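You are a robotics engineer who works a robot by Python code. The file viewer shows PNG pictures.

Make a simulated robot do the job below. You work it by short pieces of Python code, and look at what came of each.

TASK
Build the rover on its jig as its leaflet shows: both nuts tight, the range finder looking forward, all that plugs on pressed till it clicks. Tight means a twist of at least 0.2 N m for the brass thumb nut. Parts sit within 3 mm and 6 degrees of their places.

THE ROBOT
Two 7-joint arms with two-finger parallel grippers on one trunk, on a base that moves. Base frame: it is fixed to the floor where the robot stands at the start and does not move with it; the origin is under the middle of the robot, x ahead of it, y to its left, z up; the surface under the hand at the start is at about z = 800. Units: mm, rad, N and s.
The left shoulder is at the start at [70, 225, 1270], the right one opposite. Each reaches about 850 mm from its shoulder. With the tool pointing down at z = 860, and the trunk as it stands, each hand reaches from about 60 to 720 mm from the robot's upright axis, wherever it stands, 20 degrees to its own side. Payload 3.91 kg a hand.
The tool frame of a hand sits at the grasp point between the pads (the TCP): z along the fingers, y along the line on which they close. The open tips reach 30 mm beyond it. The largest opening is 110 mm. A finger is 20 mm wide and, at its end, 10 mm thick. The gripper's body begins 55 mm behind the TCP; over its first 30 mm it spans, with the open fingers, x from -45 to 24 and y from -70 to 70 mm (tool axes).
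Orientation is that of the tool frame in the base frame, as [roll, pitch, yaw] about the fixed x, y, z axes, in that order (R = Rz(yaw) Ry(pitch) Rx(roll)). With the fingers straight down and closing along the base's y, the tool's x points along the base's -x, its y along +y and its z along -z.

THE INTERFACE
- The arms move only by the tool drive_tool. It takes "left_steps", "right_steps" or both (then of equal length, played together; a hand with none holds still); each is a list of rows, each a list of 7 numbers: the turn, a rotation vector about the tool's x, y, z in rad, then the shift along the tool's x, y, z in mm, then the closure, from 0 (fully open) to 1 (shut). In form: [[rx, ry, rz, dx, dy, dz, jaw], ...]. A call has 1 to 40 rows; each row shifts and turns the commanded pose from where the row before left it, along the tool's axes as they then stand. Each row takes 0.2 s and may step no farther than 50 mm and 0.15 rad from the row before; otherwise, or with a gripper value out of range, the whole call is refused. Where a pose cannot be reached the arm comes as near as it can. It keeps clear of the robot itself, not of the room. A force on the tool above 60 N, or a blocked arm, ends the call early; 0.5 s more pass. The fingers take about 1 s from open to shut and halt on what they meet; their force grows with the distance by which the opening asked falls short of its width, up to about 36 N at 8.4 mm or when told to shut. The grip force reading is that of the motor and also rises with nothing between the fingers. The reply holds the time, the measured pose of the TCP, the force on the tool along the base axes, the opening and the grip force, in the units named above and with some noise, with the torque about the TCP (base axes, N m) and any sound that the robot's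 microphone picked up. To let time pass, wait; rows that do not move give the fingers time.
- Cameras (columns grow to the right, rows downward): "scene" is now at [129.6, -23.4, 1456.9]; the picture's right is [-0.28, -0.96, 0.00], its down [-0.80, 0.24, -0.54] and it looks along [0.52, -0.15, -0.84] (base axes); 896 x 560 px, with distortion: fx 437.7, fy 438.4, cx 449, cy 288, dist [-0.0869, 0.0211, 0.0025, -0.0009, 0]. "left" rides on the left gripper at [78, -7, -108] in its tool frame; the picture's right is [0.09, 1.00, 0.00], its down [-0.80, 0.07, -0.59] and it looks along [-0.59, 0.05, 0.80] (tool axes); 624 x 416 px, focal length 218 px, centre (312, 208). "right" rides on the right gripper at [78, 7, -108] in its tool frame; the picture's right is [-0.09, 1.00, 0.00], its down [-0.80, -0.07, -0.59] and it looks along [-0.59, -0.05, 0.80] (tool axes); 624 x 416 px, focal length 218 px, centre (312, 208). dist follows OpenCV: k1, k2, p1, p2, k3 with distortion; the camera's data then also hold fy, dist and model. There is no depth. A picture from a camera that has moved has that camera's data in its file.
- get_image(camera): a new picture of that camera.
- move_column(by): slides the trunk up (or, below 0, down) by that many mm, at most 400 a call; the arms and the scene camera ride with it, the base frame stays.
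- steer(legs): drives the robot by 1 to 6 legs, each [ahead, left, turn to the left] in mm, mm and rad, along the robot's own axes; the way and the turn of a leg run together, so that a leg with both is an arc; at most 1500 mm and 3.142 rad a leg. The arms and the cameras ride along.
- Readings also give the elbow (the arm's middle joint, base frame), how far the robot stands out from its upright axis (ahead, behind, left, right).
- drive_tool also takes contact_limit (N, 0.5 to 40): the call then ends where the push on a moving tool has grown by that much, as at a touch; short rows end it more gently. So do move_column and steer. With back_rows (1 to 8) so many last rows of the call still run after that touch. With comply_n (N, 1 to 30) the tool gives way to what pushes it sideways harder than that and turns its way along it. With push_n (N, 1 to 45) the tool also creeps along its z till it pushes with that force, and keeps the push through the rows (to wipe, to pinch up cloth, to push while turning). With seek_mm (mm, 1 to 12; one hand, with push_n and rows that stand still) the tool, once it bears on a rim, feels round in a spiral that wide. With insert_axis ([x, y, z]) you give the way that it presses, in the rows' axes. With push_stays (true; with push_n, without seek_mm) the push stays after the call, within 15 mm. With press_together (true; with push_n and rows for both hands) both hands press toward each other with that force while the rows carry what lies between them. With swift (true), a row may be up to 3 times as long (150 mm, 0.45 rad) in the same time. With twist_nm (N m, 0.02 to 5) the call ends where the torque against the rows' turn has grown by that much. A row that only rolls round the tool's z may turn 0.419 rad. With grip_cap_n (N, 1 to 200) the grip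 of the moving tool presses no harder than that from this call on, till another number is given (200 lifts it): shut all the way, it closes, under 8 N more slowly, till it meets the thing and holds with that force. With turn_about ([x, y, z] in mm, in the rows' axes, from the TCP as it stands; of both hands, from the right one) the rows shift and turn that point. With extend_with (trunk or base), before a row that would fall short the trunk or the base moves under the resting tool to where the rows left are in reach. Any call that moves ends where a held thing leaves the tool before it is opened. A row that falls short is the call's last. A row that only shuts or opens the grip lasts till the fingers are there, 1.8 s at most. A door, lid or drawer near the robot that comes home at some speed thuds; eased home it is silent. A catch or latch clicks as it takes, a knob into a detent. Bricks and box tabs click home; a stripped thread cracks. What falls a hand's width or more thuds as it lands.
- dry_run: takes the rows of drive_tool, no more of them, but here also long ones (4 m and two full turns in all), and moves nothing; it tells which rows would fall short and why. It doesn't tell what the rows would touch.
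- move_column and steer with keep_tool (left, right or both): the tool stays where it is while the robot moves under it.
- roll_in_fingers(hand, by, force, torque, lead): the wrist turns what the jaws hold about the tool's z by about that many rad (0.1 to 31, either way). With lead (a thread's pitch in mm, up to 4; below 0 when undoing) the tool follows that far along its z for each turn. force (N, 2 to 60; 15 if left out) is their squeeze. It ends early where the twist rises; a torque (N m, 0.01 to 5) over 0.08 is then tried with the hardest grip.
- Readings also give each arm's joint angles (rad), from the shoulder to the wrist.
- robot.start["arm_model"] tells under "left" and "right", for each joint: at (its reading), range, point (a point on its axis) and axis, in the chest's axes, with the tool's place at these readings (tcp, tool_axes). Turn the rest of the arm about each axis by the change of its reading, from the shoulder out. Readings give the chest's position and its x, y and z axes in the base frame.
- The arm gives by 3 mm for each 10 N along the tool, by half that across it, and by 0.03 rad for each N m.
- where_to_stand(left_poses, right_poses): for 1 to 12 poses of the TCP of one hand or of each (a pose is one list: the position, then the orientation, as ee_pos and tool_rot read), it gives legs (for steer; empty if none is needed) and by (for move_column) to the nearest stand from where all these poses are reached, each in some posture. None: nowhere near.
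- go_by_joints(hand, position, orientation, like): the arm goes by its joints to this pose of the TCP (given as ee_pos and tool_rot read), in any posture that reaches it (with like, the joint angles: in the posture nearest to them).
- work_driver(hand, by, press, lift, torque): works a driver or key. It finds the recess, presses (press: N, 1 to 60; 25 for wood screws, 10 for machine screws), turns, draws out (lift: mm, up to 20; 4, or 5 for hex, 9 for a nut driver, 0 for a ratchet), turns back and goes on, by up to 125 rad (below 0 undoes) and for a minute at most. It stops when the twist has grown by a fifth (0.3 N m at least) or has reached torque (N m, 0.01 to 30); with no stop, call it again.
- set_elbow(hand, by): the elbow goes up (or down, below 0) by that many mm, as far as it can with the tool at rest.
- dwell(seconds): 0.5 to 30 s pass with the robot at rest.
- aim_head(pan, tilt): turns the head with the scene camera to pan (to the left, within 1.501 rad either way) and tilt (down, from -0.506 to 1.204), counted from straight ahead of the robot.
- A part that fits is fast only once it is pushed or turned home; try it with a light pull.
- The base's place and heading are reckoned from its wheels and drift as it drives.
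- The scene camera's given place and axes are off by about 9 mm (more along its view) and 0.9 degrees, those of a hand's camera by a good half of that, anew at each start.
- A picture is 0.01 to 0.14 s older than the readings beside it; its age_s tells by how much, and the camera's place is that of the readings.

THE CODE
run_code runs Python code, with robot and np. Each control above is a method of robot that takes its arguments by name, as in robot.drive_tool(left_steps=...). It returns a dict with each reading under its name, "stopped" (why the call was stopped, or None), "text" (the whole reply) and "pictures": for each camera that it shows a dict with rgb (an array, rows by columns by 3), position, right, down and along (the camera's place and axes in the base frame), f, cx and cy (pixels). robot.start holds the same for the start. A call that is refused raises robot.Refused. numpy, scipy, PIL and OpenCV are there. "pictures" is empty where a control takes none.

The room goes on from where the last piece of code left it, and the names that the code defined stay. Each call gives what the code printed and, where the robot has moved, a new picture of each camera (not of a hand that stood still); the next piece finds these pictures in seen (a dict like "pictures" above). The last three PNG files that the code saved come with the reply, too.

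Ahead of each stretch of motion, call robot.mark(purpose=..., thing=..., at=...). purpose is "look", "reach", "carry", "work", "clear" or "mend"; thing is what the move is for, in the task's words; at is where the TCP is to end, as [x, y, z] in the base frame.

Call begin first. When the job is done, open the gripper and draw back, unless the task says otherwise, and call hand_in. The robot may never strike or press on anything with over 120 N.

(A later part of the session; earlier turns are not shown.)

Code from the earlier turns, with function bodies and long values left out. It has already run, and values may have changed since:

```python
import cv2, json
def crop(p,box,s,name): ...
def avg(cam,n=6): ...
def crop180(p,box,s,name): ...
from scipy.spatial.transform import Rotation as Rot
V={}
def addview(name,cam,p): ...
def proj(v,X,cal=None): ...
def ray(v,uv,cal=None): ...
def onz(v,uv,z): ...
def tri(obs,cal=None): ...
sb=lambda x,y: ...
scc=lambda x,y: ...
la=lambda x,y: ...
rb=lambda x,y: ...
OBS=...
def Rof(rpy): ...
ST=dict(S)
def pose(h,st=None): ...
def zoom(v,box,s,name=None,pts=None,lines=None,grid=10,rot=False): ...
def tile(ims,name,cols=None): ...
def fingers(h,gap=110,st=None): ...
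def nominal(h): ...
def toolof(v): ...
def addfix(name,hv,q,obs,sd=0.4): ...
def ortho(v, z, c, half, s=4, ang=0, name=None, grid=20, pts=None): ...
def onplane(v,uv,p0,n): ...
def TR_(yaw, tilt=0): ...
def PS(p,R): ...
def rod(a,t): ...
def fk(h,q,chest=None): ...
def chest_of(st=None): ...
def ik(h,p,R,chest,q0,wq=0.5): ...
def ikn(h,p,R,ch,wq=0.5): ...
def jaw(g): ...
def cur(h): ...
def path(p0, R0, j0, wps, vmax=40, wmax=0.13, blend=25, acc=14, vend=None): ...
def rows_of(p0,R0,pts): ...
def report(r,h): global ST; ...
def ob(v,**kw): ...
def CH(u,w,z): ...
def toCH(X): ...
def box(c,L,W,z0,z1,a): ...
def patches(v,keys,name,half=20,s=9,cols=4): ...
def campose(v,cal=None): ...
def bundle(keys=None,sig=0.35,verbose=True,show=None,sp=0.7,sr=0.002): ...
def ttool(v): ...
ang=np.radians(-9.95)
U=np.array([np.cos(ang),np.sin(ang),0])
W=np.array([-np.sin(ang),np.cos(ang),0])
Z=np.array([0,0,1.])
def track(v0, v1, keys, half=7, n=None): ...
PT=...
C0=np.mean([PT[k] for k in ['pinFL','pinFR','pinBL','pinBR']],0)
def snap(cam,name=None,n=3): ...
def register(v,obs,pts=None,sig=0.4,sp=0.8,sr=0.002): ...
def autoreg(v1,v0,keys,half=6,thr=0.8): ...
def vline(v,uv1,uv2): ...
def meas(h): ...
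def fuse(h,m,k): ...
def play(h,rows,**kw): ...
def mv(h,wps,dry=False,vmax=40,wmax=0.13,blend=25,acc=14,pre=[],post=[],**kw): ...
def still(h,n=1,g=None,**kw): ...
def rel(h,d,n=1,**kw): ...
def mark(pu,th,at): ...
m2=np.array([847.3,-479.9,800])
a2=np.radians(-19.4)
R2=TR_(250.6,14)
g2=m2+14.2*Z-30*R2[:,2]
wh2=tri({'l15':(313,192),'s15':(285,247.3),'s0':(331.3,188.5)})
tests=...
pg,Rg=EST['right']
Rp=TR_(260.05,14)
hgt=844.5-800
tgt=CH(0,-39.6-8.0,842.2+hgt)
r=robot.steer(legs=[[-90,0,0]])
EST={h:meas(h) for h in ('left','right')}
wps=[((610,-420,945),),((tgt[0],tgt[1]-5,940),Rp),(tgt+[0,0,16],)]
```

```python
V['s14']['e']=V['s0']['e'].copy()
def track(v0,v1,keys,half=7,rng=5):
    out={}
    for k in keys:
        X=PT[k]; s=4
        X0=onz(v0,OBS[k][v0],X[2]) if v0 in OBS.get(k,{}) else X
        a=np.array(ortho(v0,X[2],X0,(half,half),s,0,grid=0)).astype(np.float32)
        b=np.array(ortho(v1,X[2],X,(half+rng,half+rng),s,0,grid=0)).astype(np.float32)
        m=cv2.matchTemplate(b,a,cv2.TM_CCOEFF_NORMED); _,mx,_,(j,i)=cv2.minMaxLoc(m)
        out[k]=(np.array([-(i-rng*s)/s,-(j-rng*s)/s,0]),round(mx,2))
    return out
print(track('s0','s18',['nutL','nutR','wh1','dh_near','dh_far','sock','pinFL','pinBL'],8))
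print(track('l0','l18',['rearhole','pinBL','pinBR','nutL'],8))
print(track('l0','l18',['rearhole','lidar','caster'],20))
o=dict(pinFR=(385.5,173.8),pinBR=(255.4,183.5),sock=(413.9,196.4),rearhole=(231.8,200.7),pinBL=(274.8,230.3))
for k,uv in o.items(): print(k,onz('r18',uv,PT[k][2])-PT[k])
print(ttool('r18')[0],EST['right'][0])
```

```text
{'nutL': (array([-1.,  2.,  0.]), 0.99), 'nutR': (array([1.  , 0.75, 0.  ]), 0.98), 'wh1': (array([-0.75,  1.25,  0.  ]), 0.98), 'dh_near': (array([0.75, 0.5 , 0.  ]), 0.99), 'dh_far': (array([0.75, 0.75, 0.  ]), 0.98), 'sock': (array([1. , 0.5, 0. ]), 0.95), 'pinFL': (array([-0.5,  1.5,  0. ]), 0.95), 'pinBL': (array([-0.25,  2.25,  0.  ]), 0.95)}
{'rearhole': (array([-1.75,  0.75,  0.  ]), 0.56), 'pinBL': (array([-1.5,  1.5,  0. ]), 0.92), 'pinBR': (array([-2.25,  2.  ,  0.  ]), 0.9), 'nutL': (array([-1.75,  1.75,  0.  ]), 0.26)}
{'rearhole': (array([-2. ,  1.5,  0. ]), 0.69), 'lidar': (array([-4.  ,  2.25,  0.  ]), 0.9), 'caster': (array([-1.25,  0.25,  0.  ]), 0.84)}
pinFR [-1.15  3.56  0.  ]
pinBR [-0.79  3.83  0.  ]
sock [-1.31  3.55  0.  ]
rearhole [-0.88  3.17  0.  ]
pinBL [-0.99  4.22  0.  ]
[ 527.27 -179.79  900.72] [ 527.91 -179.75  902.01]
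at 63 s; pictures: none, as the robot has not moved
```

```python
DR=np.array([-0.7,1.3,0])
def meas(h):
    p,R=cur(h); p2,R2_=pose(h); return (p+p2+[0,0,1])/2-DR,Rot.from_matrix(np.array([R,R2_])).mean().as_matrix()
for h in EST: EST[h]=(EST[h][0]-DR,EST[h][1])
def sete(v):
    v=V[v]; h=v['cam']
    if h=='scene': v['e']=np.r_[0,0,0,-DR]
    else:
        p,R=toolof(v); v['e']=np.r_[0.5*Rot.from_matrix(EST[h][1]@R.T).as_rotvec(),EST[h][0]-p]
def snap(cam,name=None,n=3):
    p,_=avg(cam,n); name=name or '_'+cam; v=addview(name,cam,p); sete(name); return v
for v in ['r18','s18','l18']: sete(v)
register('r18',o,sp=1.0)
p,R=ttool('r18')
for uv in [(308.3,162),(359.7,157.4)]: print('motor bottom outer',toCH(onz('r18',uv,p[2]-44.5)))
for uv in [(309.5,182.6),(363,178.7),(311.5,200),(362,195.7),(273,186)]: print('motor top',toCH(onz('r18',uv,p[2]-22.5)))
for uv in [(285,161.8),(310,159),(358,154.7)]: print('bay outer wall inner edge',toCH(onz('r18',uv,852.3)))
im=V['r18']['rgb']; V['_b']=dict(V['r18'],rgb=np.clip(255*(im/255.)**0.55,0,255).astype(np.uint8))
zoom('_b',(255,135,385,210),11,'a.png',lines=box(CH(0,-39.8,0),64.3,19.8,852.3,852.3,ang))
zoom('s18',(420,280,490,370),10,'b.png',lines=box(CH(0,-39.8,0),62,18.3,p[2]-22.5,p[2]-22.5,ang)+box(CH(0,39.8,0),62,18.3,864.2,864.2,ang))
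```

```text
r18 e [0.04 0.08 0.03] [ 0.99 -3.43  0.29] res [0.1 0.3 0.1 0.3 0.3] tool in CH [  0.83 -50.79 900.33] [-179.83   13.87 -100.  ]
motor bottom outer [  7.17 -51.69 855.83]
motor bottom outer [-30.42 -52.11 855.83]
motor top [  6.46 -52.1  877.83]
motor top [-29.24 -52.   877.83]
motor top [  6.71 -34.13 877.83]
motor top [-30.12 -34.95 877.83]
motor top [ 31.53 -51.47 877.83]
bay outer wall inner edge [ 24.94 -50.78 852.3 ]
bay outer wall inner edge [  5.88 -51.51 852.3 ]
bay outer wall inner edge [-29.73 -51.88 852.3 ]
at 63 s; pictures: a.png, b.png
```

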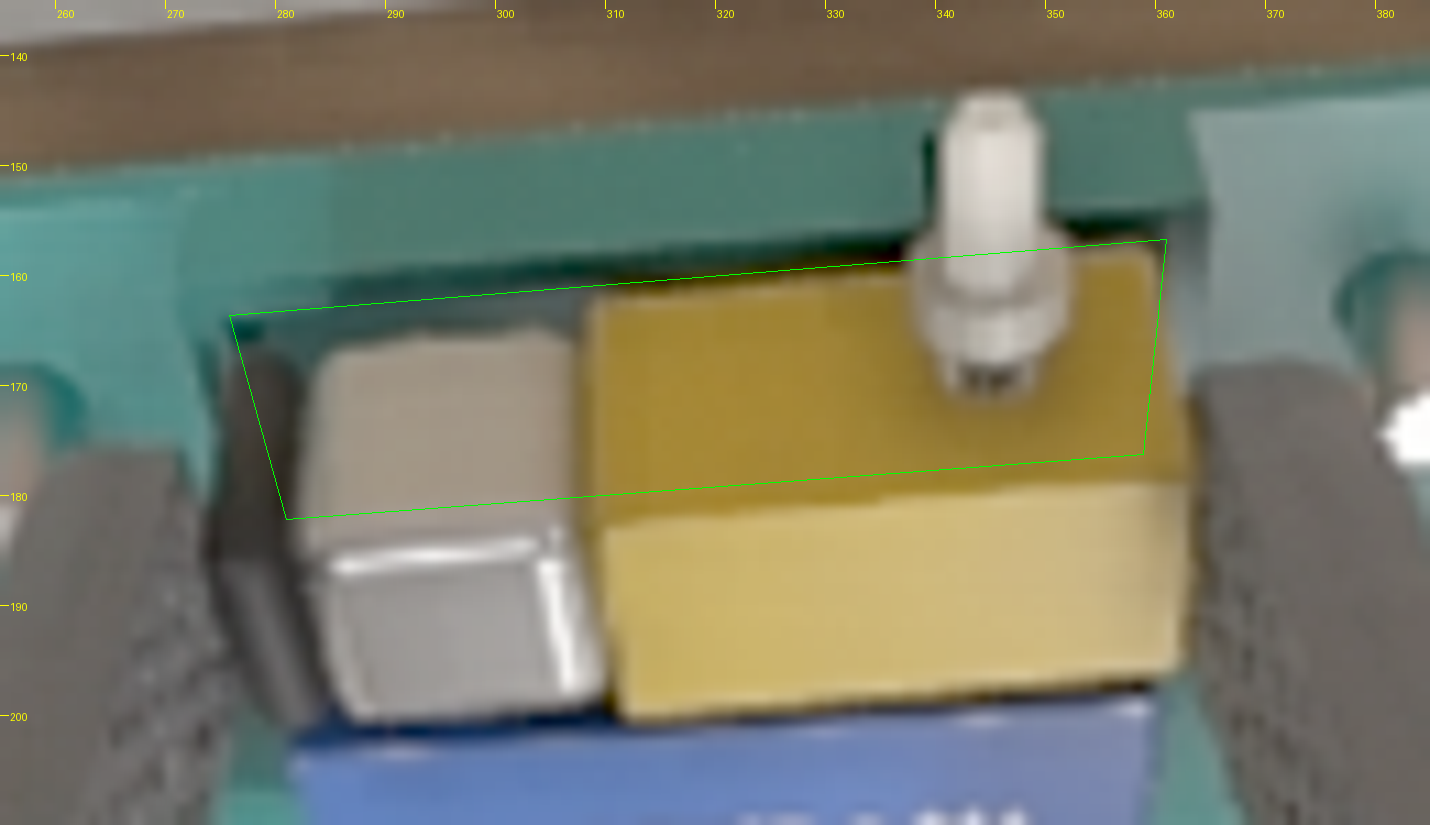

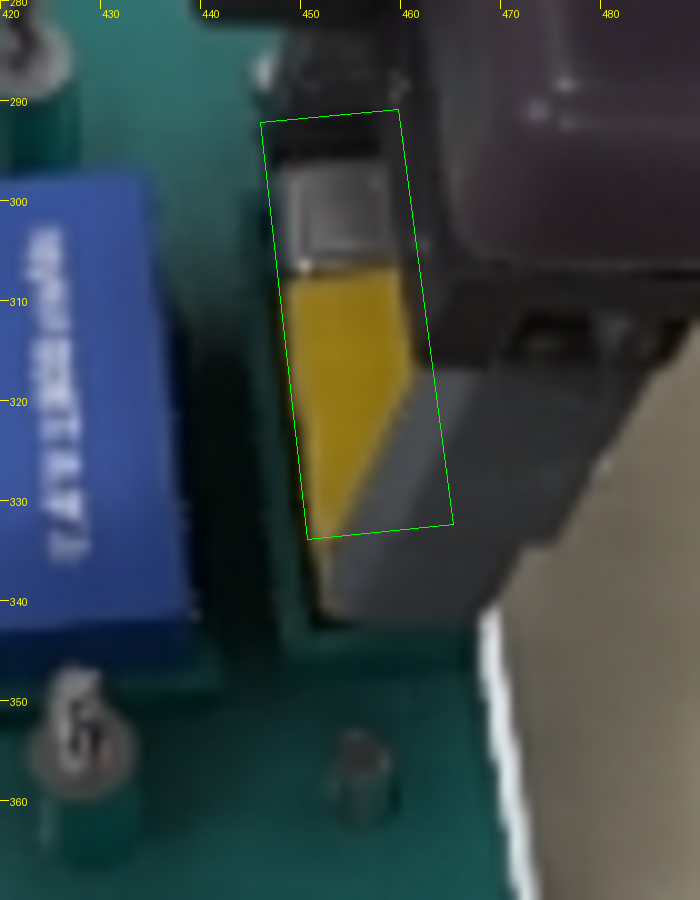

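```python
fuse('right',ttool('r18'),0.6); p,R=EST['right']; q=p+2.1*W-0.6*U
pre=[[0,0,0]+[float(x) for x in R.T@(q-p)]+[1.0]]
play('right',pre+[[0,0,0]+[float(x) for x in R.T@(-2.5*Z)]+[1.0]]*7,contact_limit=5)
snap('right','r19'); snap('scene','s19')
zoom('r19',(200,110,430,260),6,'a.png',lines=box(CH(0,-39.8,0),62,18.3,864.2,864.2,ang))
zoom('s19',(420,280,490,370),10,'b.png',lines=box(CH(0,-39.8,0),62,18.3,864.2,864.2,ang))
```

```text
t 64.2 stop stopped in row 4 (right hand): the force on the tool changed by as much as was asked; the commanded pose now lies on the row's line, as far along as the tool got | tcp [ 529.8 -177.3  899.2] rpy [-179.8   13.8 -100.1] read [527.3, -176.5, 898.0] F [-0.1, -0.3, -0.3] T [-0.01, -0.01, -0.01] gap 62.8 36.5 q [1.85, 0.764, -1.962, 2.149, -1.058, 0.059, 1.552] ["right joints allow a turn about the tool's z of: [1.396, -4.712]", "stopped in row 4 (right hand): the force on the tool changed by as much as was asked; the commanded pose now lies on the row's line, as far along as the tool got"]
at 64 s; pictures: scene, right, a.png, b.png
```

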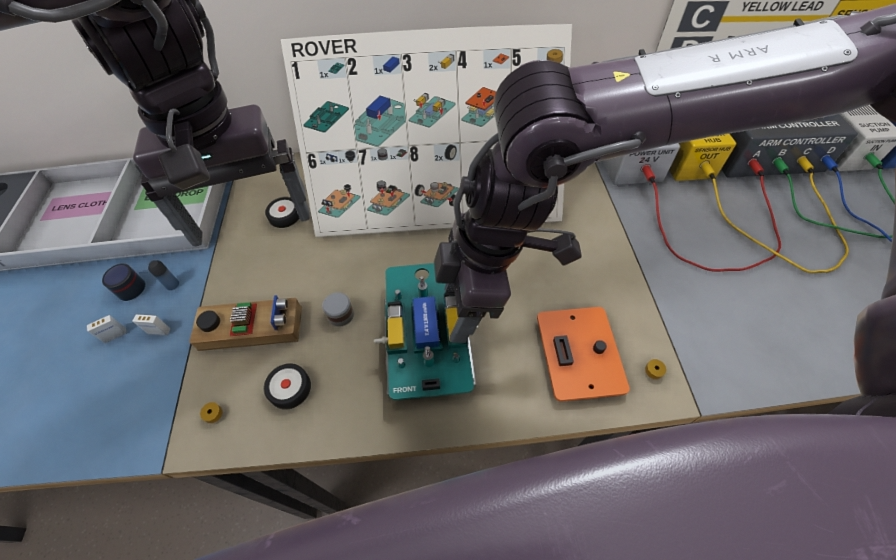

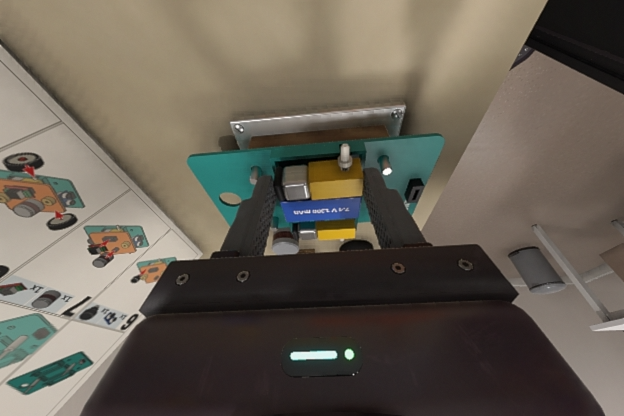

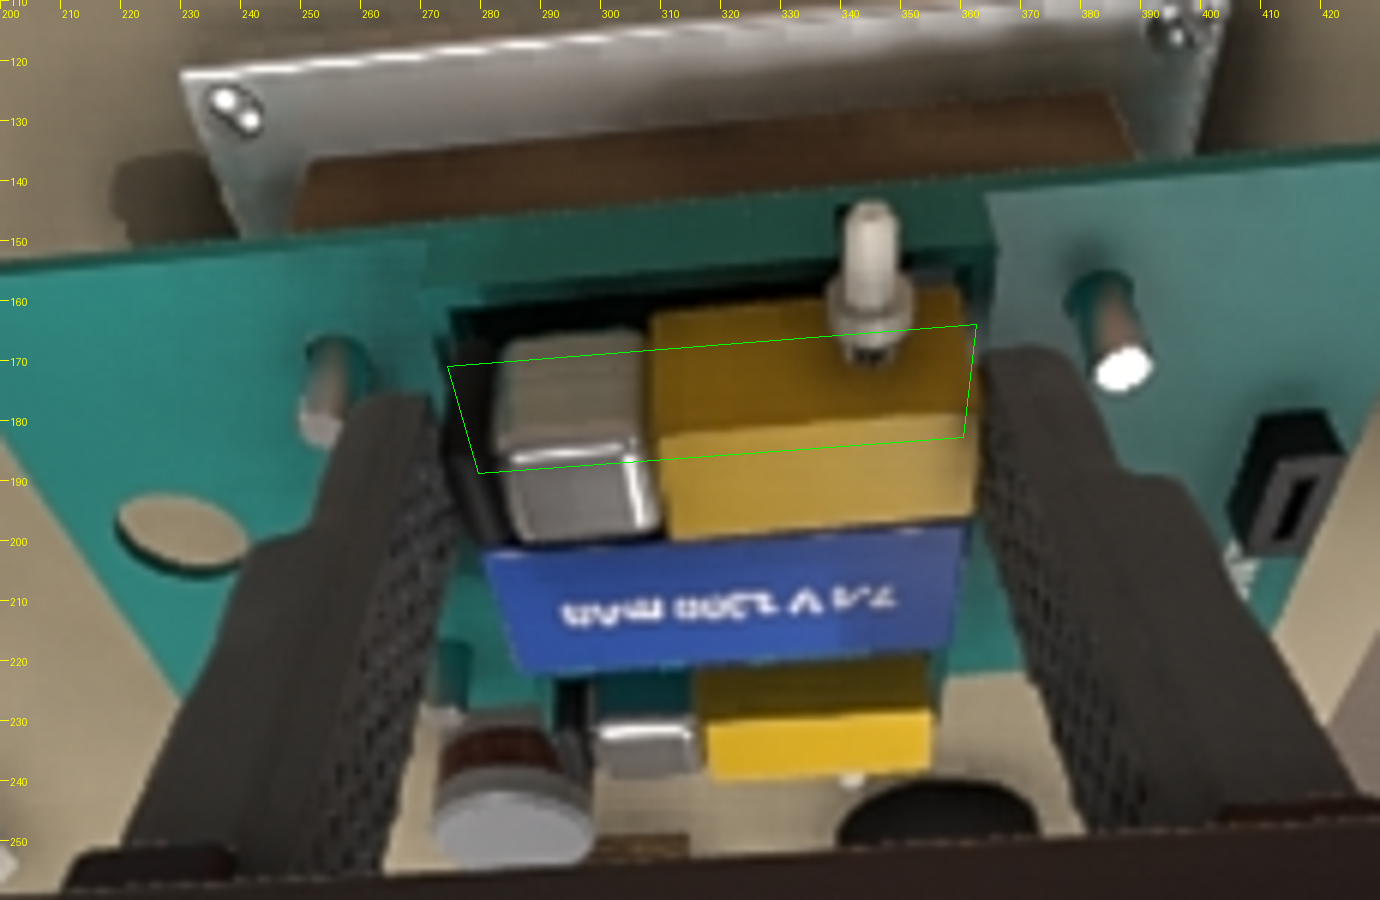

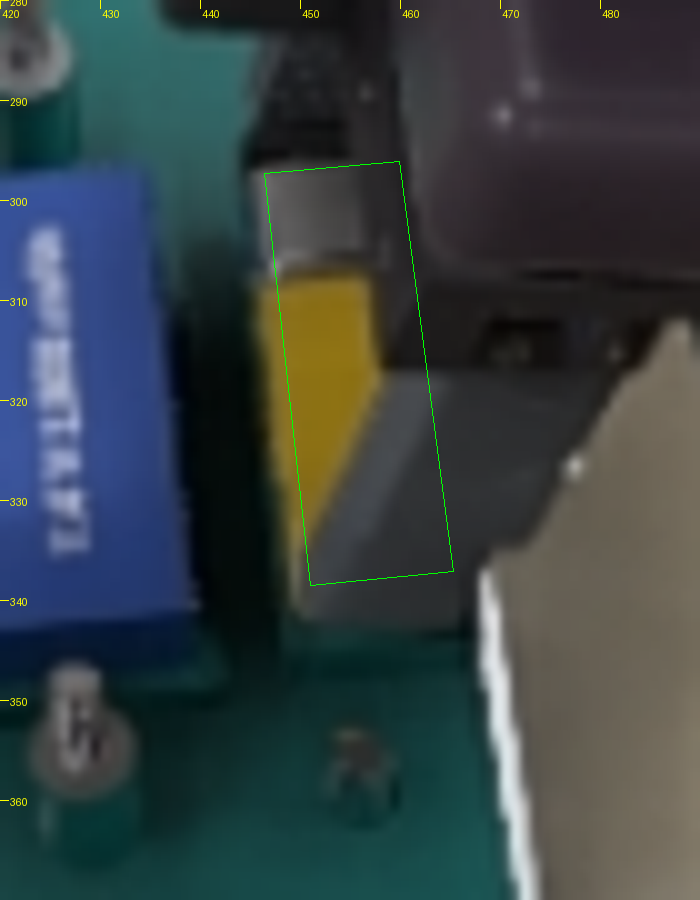

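```python
register('r19',dict(pinFR=(387.3,171.4),pinBR=(254.2,181.1),sock=(415.6,194.5),rearhole=(230.1,199.1),pinBL=(274.1,229.3)),sp=1.0)
p,R=ttool('r19')
for uv in [(308.3,162),(359.7,157.4)]: print('motor bottom outer',toCH(onz('r19',uv,p[2]-44.5)))
for uv in [(309.5,182.6),(363,178.7),(311.5,200),(362,195.7),(273,186)]: print('motor top',toCH(onz('r19',uv,p[2]-22.5)))
for uv in [(275,161.6),(310,158.5),(359.5,154.2)]: print('bay outer wall inner edge',toCH(onz('r19',uv,852.3)))
for v in ['s18','s19']: autoreg(v,'s0',['nutL','nutR','wh1','dh_near','dh_far','pinFL','pinBL'],8)
tile([ortho(v,z,CH(0,-20,0),(60,40),6,ang,grid=10) for v,z in [('s18',877.5),('s19',876.3),('s19',852.3)]],'a.png')
```

```text
r19 e [0.   0.   0.07] [-0.46 -1.93 -0.22] res [0.3 0.2 0.2 0.5 0.3] tool in CH [  1.03 -46.92 899.  ] [-179.81   13.84 -100.02]
motor bottom outer [  7.38 -47.84 854.5 ]
motor bottom outer [-30.2  -48.26 854.5 ]
motor top [  6.66 -48.24 876.5 ]
motor top [-29.03 -48.13 876.5 ]
motor top [  6.92 -30.28 876.5 ]
motor top [-29.9 -31.1 876.5]
motor top [ 31.74 -47.62 876.5 ]
bay outer wall inner edge [ 32.25 -48.95 852.3 ]
bay outer wall inner edge [  5.97 -49.18 852.3 ]
bay outer wall inner edge [-30.3  -49.42 852.3 ]
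s18 e [ 0.06  0.03 -0.19] [ 0.68 -1.18 -0.44] res [0.4 0.1 0.2 0.3 0.2 0.2 0.3] tool in CH [-551.37   38.14    0.  ] [0. 0. 0.]
Traceback (most recent call last):
  File "code46", line 7, in <module>
    for v in ['s18','s19']: autoreg(v,'s0',['nutL','nutR','wh1','dh_near','dh_far','pinFL','pinBL'],8)
                            ~~~~~~~^^^^^^^^^^^^^^^^^^^^^^^^^^^^^^^^^^^^^^^^^^^^^^^^^^^^^^^^^^^^^^^^^^^
  File "code33", line 5, in autoreg
    register(v1,o); return ttool(v1)
                           ~~~~~^^^^
  File "code20", line 3, in ttool
    p,R=toolof(v); e=V[v].get('e')
        ~~~~~~^^^
  File "code5", line 16, in toolof
    Rm,tm=MOUNT[v['cam']]; Rt=R@Rm.T
          ~~~~~^^^^^^^^^^
KeyError: 'scene'
at 64 s; pictures: none, as the robot has not moved
```

```python
def autoreg(v1,v0,keys,half=6,thr=0.8,**kw):
    t=track(v0,v1,keys,half); o={k:tuple(proj(v1,PT[k]+d)) for k,(d,m) in t.items() if m>thr}
    if len(o)<len(keys): print('weak',{k:m for k,(d,m) in t.items()})
    register(v1,o,**kw); return ttool(v1) if V[v1]['cam']!='scene' else None
autoreg('s19','s0',['nutL','nutR','wh1','dh_near','dh_far','pinFL','pinBL'],8)
fuse('right',ttool('r19'),0.7)
rel('right',-1.0*U-0.8*W)
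snap('right','r20'); snap('scene','s20')
p,R=autoreg('r20','r19',['pinFR','sock','rearhole'],7); autoreg('s20','s0',['nutL','nutR','wh1','dh_near','dh_far','pinFL','pinBL'],8)
tile([ortho(v,z,CH(0,-20,0),(60,40),6,ang,grid=10) for v,z in [('s18',877.5),('s19',876.3),('s20',876.3)]],'a.png')
c=toCH(p); print(c)
if abs(c[0])<0.55 and abs(c[1]+47.7)<0.7:
    rel('right',-15*Z,6,contact_limit=5)
```

```text
s19 e [ 0.05  0.03 -0.18] [ 0.78 -1.2  -0.55] res [0.4 0.1 0.2 0.3 0.2 0.4 0.2] tool in CH [-551.37   38.14    0.  ] [0. 0. 0.]
t 64.7 stop None | tcp [ 527.1 -177.   898.8] rpy [-179.7   13.9  -99.9] read [525.3, -178.5, 898.3] F [0.5, 0.5, 1.7] T [0.06, -0.05, 0.01] gap 62.8 36.1 q [1.848, 0.77, -1.962, 2.157, -1.056, 0.056, 1.552] ["right joints allow a turn about the tool's z of: [1.396, -4.712]"]
r20 e [-0.01  0.04 -0.01] [ 0.66 -2.82  0.16] res [0.  0.1 0.1] tool in CH [ -0.51 -47.74 898.94] [-179.7    13.85  -99.97]
s20 e [ 0.04  0.03 -0.17] [ 0.71 -1.18 -0.42] res [0.4 0.1 0.1 0.3 0.2 0.4 0.2] tool in CH [-551.37   38.14    0.  ] [0. 0. 0.]
[ -0.51 -47.74 898.94]
t 65.7 stop stopped in row 3 (right hand): the force on the tool changed by as much as was asked; the commanded pose now lies on the row's line, as far along as the tool got | tcp [ 526.9 -177.   898.8] rpy [-179.6   13.9  -99.9] read [525.1, -178.6, 898.4] F [-0.1, 0.8, -0.4] T [0.0, -0.03, -0.02] gap 62.8 35.6 q [1.847, 0.771, -1.96, 2.159, -1.058, 0.052, 1.553] ["right joints allow a turn about the tool's z of: [1.396, -4.712]", "stopped in row 3 (right hand): the force on the tool changed by as much as was asked; the commanded pose now lies on the row's line, as far along as the tool got"]
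at 66 s; pictures: scene, a.png
```

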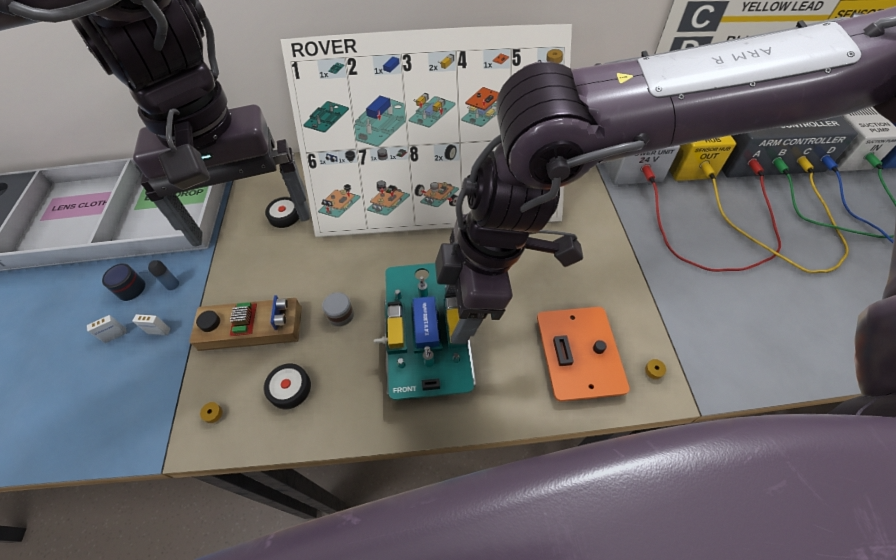

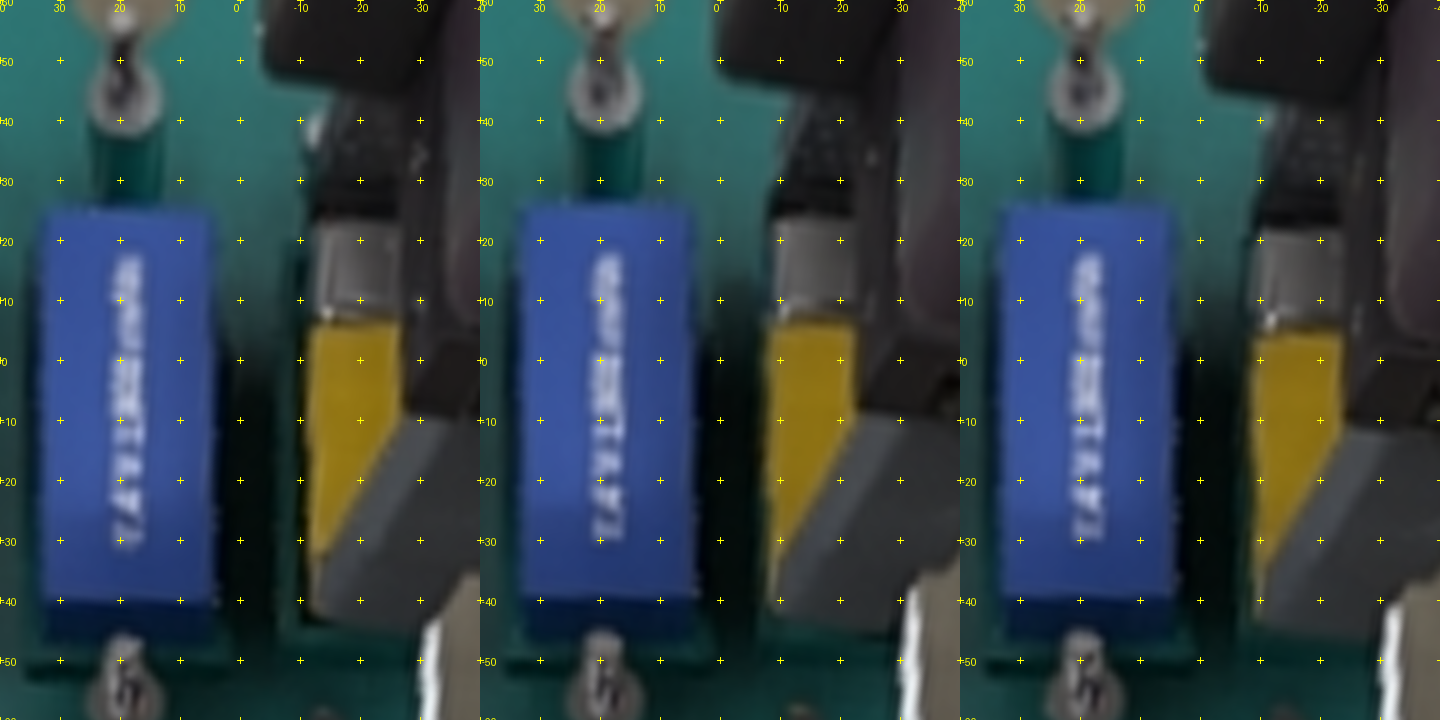

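```python
rel('right',0.4*U-1.8*W+0.8*Z)
snap('right','r21'); snap('scene','s21'); V['s21']['e']=V['s20']['e']
p,R=autoreg('r21','r19',['pinFR','sock','rearhole'],7)
c=toCH(p)
if abs(c[0])<0.8 and abs(c[1]+49.6)<0.8:
    rel('right',-15*Z,6,contact_limit=5)
snap('scene','s22'); V['s22']['e']=V['s20']['e']
tile([ortho(v,z,CH(0,-20,0),(60,40),6,ang,grid=10) for v,z in [('s21',876.3),('s22',864.3)]],'a.png')
```

```text
t 66.2 stop None | tcp [ 526.9 -177.7  899.7] rpy [-179.5   14.1 -100. ] read [526.6, -180.9, 897.8] F [-0.6, -0.4, -0.8] T [0.0, -0.02, 0.02] gap 62.8 35.5 q [1.848, 0.78, -1.962, 2.159, -1.058, 0.054, 1.546] ["right joints allow a turn about the tool's z of: [1.396, -4.712]"]
r21 e [-0.13  0.04  0.  ] [ 0.9  -4.26 -0.7 ] res [0.1 0.2 0.2] tool in CH [ -0.11 -49.85 899.04] [-179.54   13.98  -99.98]
t 67.4 stop stopped in row 3 (right hand): the force on the tool changed by as much as was asked; the commanded pose now lies on the row's line, as far along as the tool got | tcp [ 526.6 -178.7  899.2] rpy [-179.5   14.2 -100. ] read [527.0, -179.6, 897.3] F [-0.1, 2.2, -0.1] T [0.11, -0.06, -0.04] gap 62.8 35.8 q [1.841, 0.78, -1.96, 2.157, -1.054, 0.049, 1.543] ["right joints allow a turn about the tool's z of: [1.396, -4.712]", "stopped in row 3 (right hand): the force on the tool changed by as much as was asked; the commanded pose now lies on the row's line, as far along as the tool got"]
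at 67 s; pictures: scene, a.png
```

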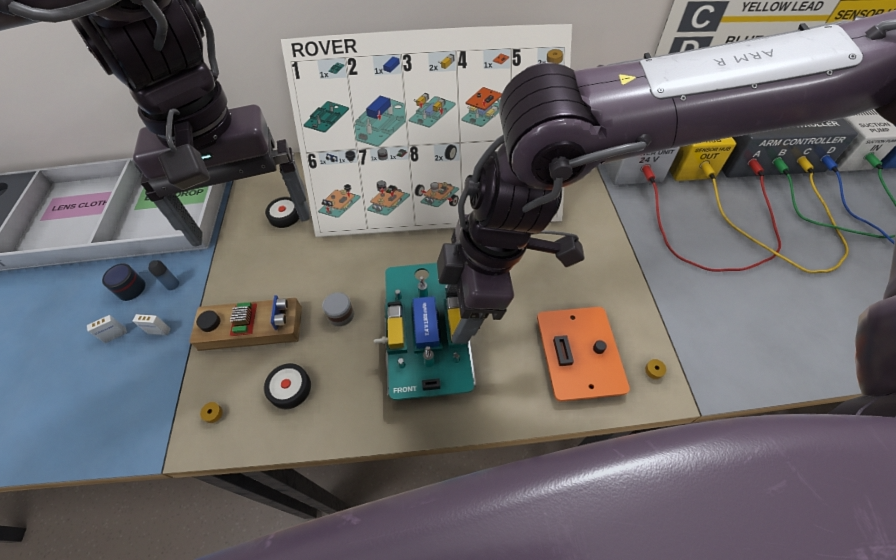

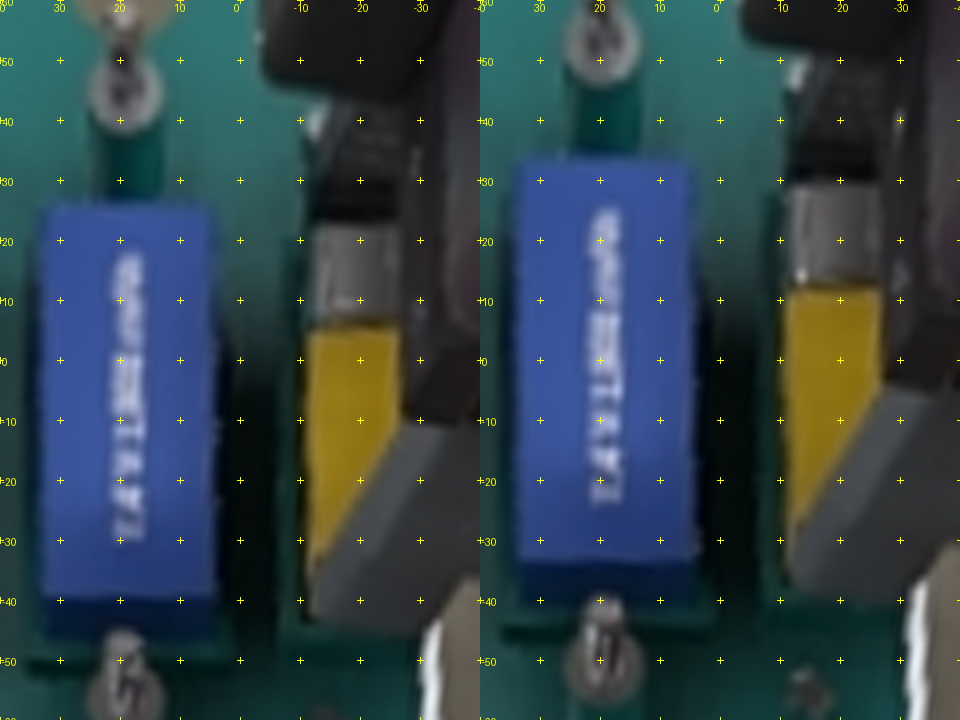

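```python
snap('right','r22'); p,R=autoreg('r22','r19',['pinFR','sock','rearhole'],7)
def bright(v,g=0.55): V['_b']=dict(V[v],rgb=np.clip(255*(V[v]['rgb']/255.)**g,0,255).astype(np.uint8)); return '_b'
tile([zoom(bright(v),(255,135,385,210),10,lines=box(CH(0,-39.8,0),64.3,19.8,852.3,852.3,ang)) for v in ['r19','r22']],'a.png',1)
for uv in [(290,132.7),(334,128.6)]:
    t,d=ray('r2',uv)
    for k in ['bFR','bNR']:
        s=((PT[k]-t)[:2]@d[:2])/(d[:2]@d[:2]); print(k,t+s*d,PT[k])
tile([ortho('r8',852.3,CH(0,-39.8,0),(45,20),10,ang,grid=10),ortho('r4',852.3,CH(0,-39.8,0),(45,20),10,ang,grid=10),ortho('r10',852.3,CH(0,-39.8,0),(45,20),10,ang,grid=10)],'b.png')
```

```text
r22 e [-0.03  0.01 -0.05] [ 1.33 -2.66 -1.67] res [0.1 0.  0.2] tool in CH [ -0.01 -49.28 897.56] [-179.5    14.13 -100.09]
bFR [ 606.14 -340.05  799.16] [ 606.26 -340.14  818.99]
bNR [ 599.87 -348.8   830.17] [ 577.56 -332.8   818.71]
bFR [ 577.68 -339.51  818.24] [ 606.26 -340.14  818.99]
bNR [ 577.83 -332.81  797.85] [ 577.56 -332.8   818.71]
at 67 s; pictures: a.png, b.png
```

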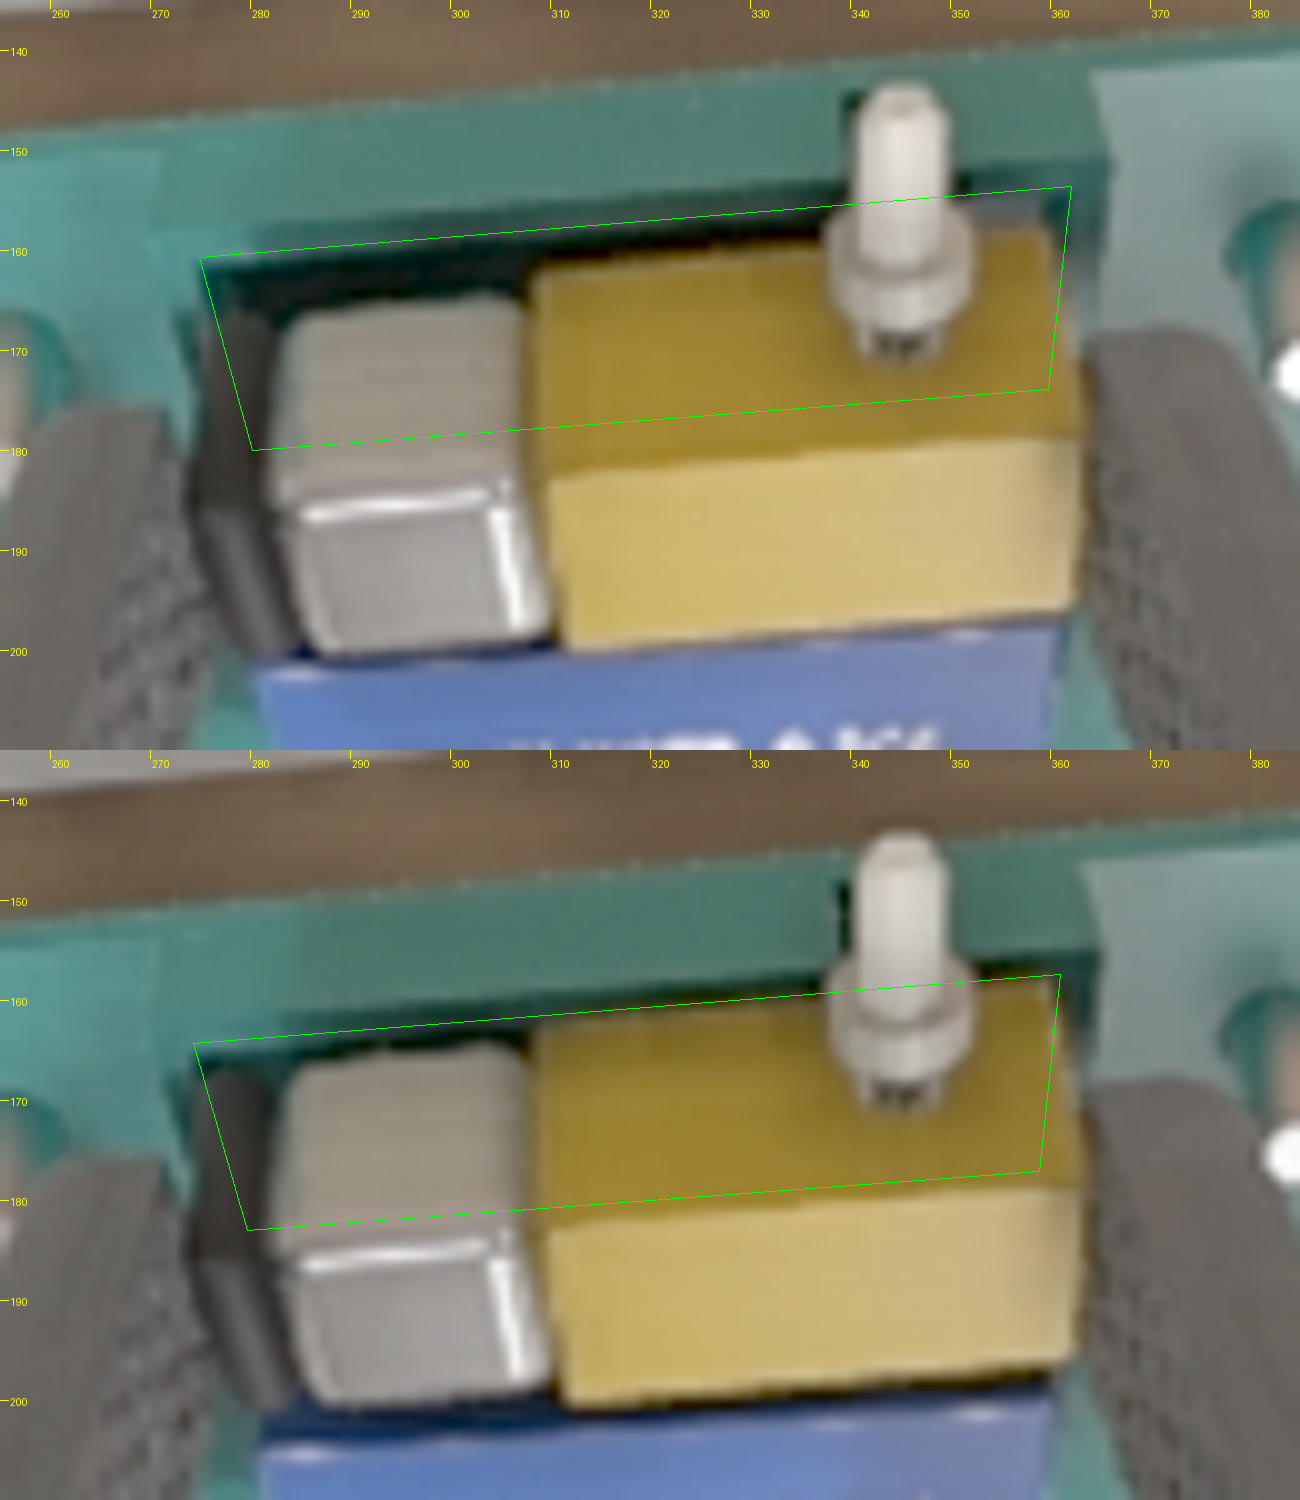

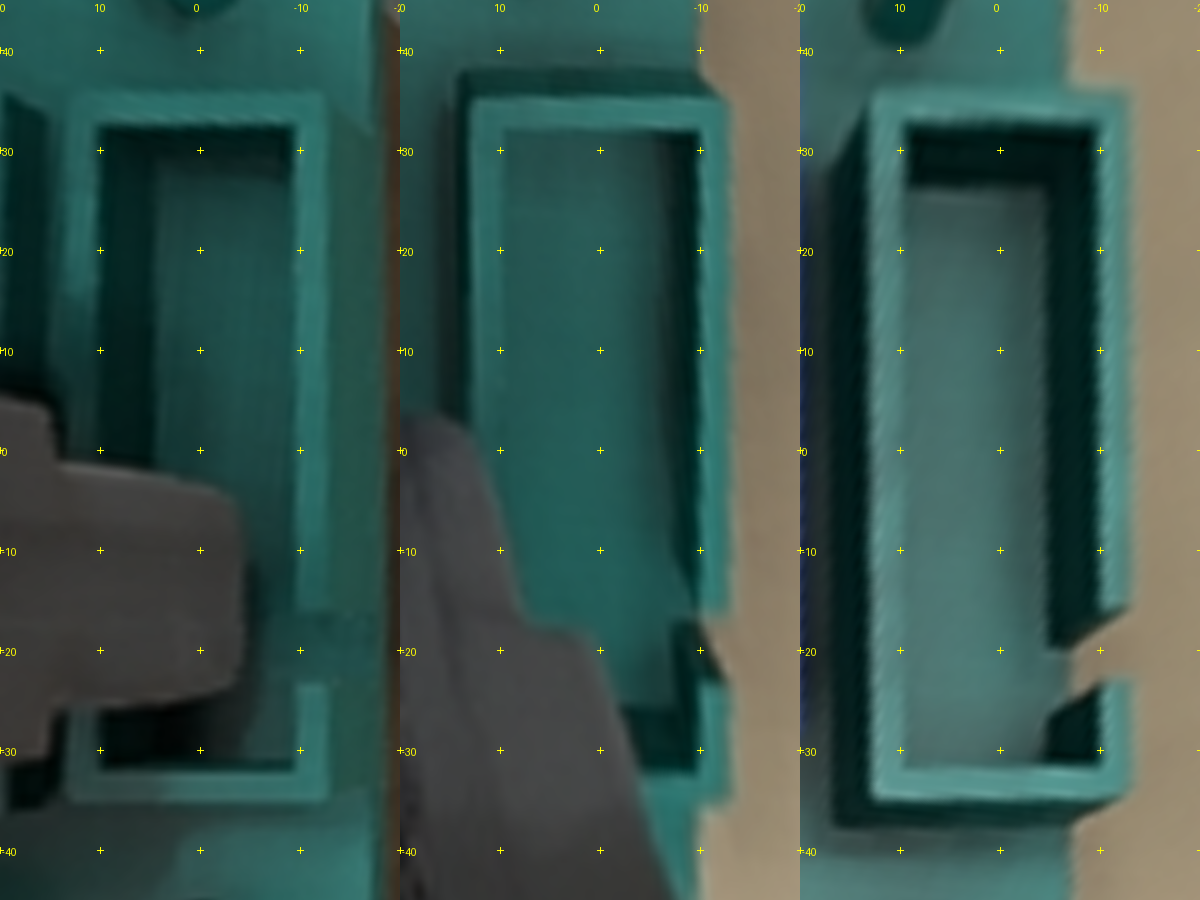

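```python
ZT=798.6
ax=[float(x) for x in EST['right'][1].T@(-Z)]
rel('right',0.7*W+0.2*U)
r=still('right',3,push_n=6,seek_mm=1.5,insert_axis=ax)
snap('right','r23'); p,R=autoreg('r23','r19',['pinFR','sock','rearhole'],7)
zoom(bright('r23',.7),(200,110,430,260),6,'a.png',lines=box(CH(0,-39.8,0),62,18.3,864.2,864.2,ang))
```

```text
t 67.6 stop None | tcp [ 526.7 -178.7  899.1] rpy [-179.5   14.2 -100. ] read [527.0, -179.6, 897.3] F [0.6, 2.7, -0.5] T [0.06, 0.0, -0.08] gap 62.8 35.9 q [1.841, 0.782, -1.96, 2.157, -1.054, 0.049, 1.543] ["right joints allow a turn about the tool's z of: [1.396, -4.712]"]
t 85.2 stop None | tcp [ 527.1 -179.7  888.9] rpy [-179.8   14.4  -99.7] read [526.8, -180.2, 888.0] F [0.9, 5.7, 6.5] T [0.22, 0.0, -0.28] gap 62.8 35.9 q [1.777, 0.794, -1.922, 2.143, -1.072, 0.021, 1.508] ["right joints allow a turn about the tool's z of: [1.571, -4.712]", 'the right tool went since the first touch: [0.0, 0.0, 0.0]']
r23 e [-0.01 -0.04 -0.08] [ 1.31 -1.8  -0.15] res [0.1 0.2 0.1] tool in CH [  0.4  -49.28 888.71] [-179.77   14.37  -99.8 ]
at 85 s; pictures: scene, right, a.png
```

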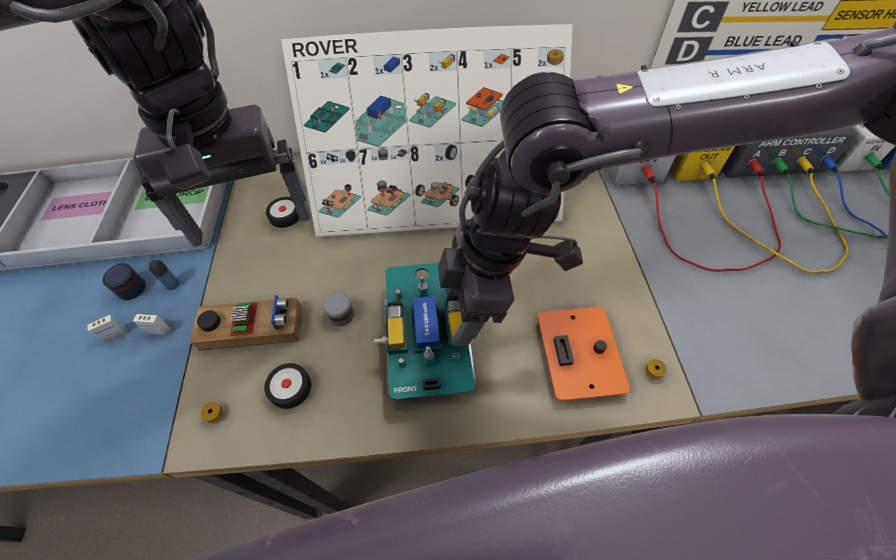

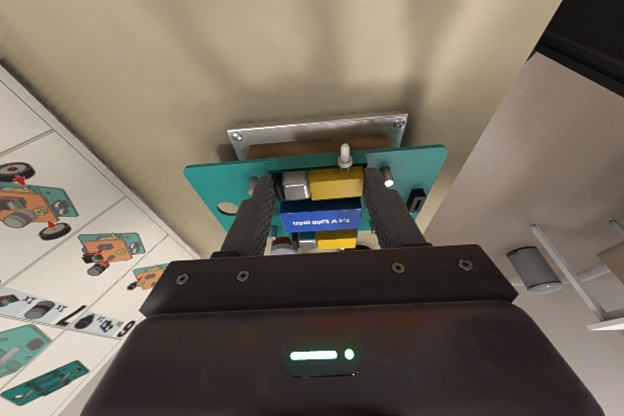

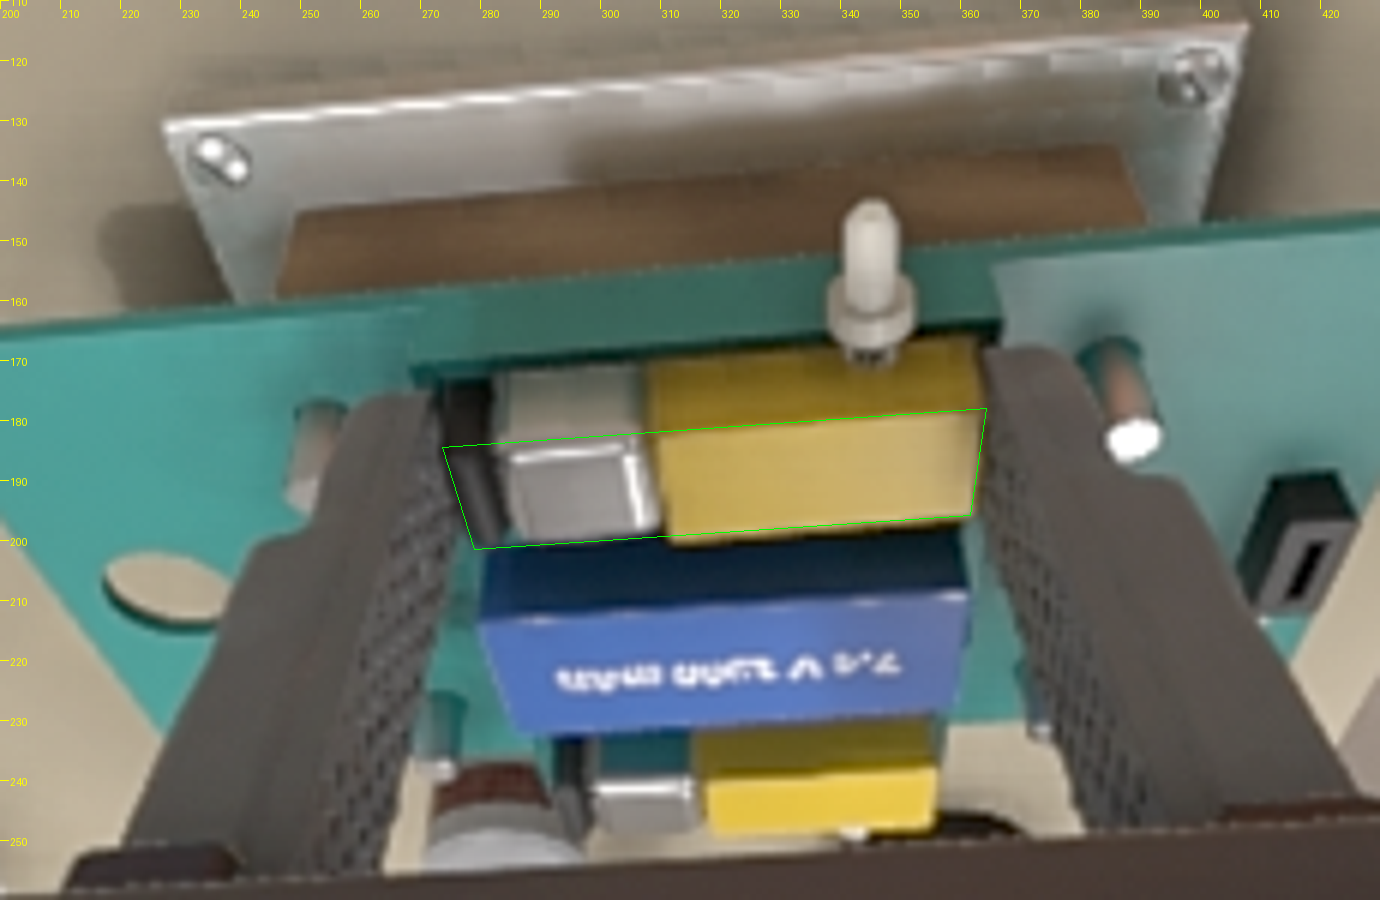

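```python
DRc=np.array([530,-170,0.]); DRt=np.array([1.0,-2.2,0]); DRr=np.radians([0,0,-0.13]); DRm=Rot.from_rotvec(DRr).as_matrix()
tomap=lambda p:DRm@(np.array(p)-DRc)+DRc+DRt
def meas(h):
    p,R=cur(h); p2,R2_=pose(h); return tomap((p+p2+[0,0,1])/2),DRm@Rot.from_matrix(np.array([R,R2_])).mean().as_matrix()
def sete(v):
    v=V[v]; h=v['cam']
    if h=='scene': v['e']=np.r_[DRr+np.radians([0.04,0.03,-0.04]),tomap(v['position'])-v['position']+[0,0,-0.4]]
    else:
        p,R=toolof(v); v['e']=np.r_[0.5*Rot.from_matrix(EST[h][1]@R.T).as_rotvec()+0.5*DRr,EST[h][0]-p]
EST['left']=meas('left'); EST['right']=ttool('r23')
print('shoulder',toCH(tri({'r4':(313.2,109.5),'r8':(239.1,235.3)})),toCH(tri({'r10':(244.6,115.4),'r8':(370.4,227)})))
dk=(PT['dh_near']+PT['dh_far'])/2; d=PT['dh_far']-PT['dh_near']; ad=np.degrees(np.arctan2(d[1],d[0])); print(dk,ad)
gd=np.array([dk[0],dk[1],842.5]); Rd=TR_(180+ad)
p,R=EST['right']
wps=[(p-25*R[:,2],None,68),(p-60*R[:,2],),(gd+[0,0,75],Rd,110),(gd+[0,0,28],)]
if mv('right',wps+[(gd,)],blend=35,dry=True):
    mark('clear','second motor',p-50*R[:,2]); still('right',1,68)
    mark('reach','deck',gd); mv('right',wps,blend=35)
    snap('right','r24'); snap('scene','s24')
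    tile([ortho('r24',817.2,dk,(80,70),5,np.radians(ad),grid=10),ortho('s24',864.2,C0,(80,70),5,ang,grid=10)],'a.png')
    print(EST['right'][0])
```

```text
shoulder [ 52.01  -0.02 865.33] [-51.78  -0.03 865.64]
[ 455.04 -329.48  817.24] -10.716246202023166
19 every row is in reach
t 87.1 stop None | tcp [ 527.1 -179.8  889.8] rpy [-179.9   14.6 -100. ] read [527.1, -180.6, 888.1] F [0.2, 0.1, -0.2] T [0.03, -0.01, 0.0] gap 67.9 0.1 q [1.775, 0.796, -1.918, 2.142, -1.072, 0.023, 1.511] ["right joints allow a turn about the tool's z of: [1.571, -4.712]"]
t 91.2 stop None | tcp [ 451.5 -328.6  869.3] rpy [-179.4    0.2  169.3] read [451.1, -328.7, 868.6] F [0.2, -0.2, -0.1] T [0.0, -0.02, -0.01] gap 107.9 0.1 q [1.925, 1.157, -2.149, 2.377, -1.304, -0.089, 2.934] ["right joints allow a turn about the tool's z of: [0.0, -5.934]"]
[ 453.94 -329.89  870.14]
at 91 s; pictures: scene, right, a.png
```

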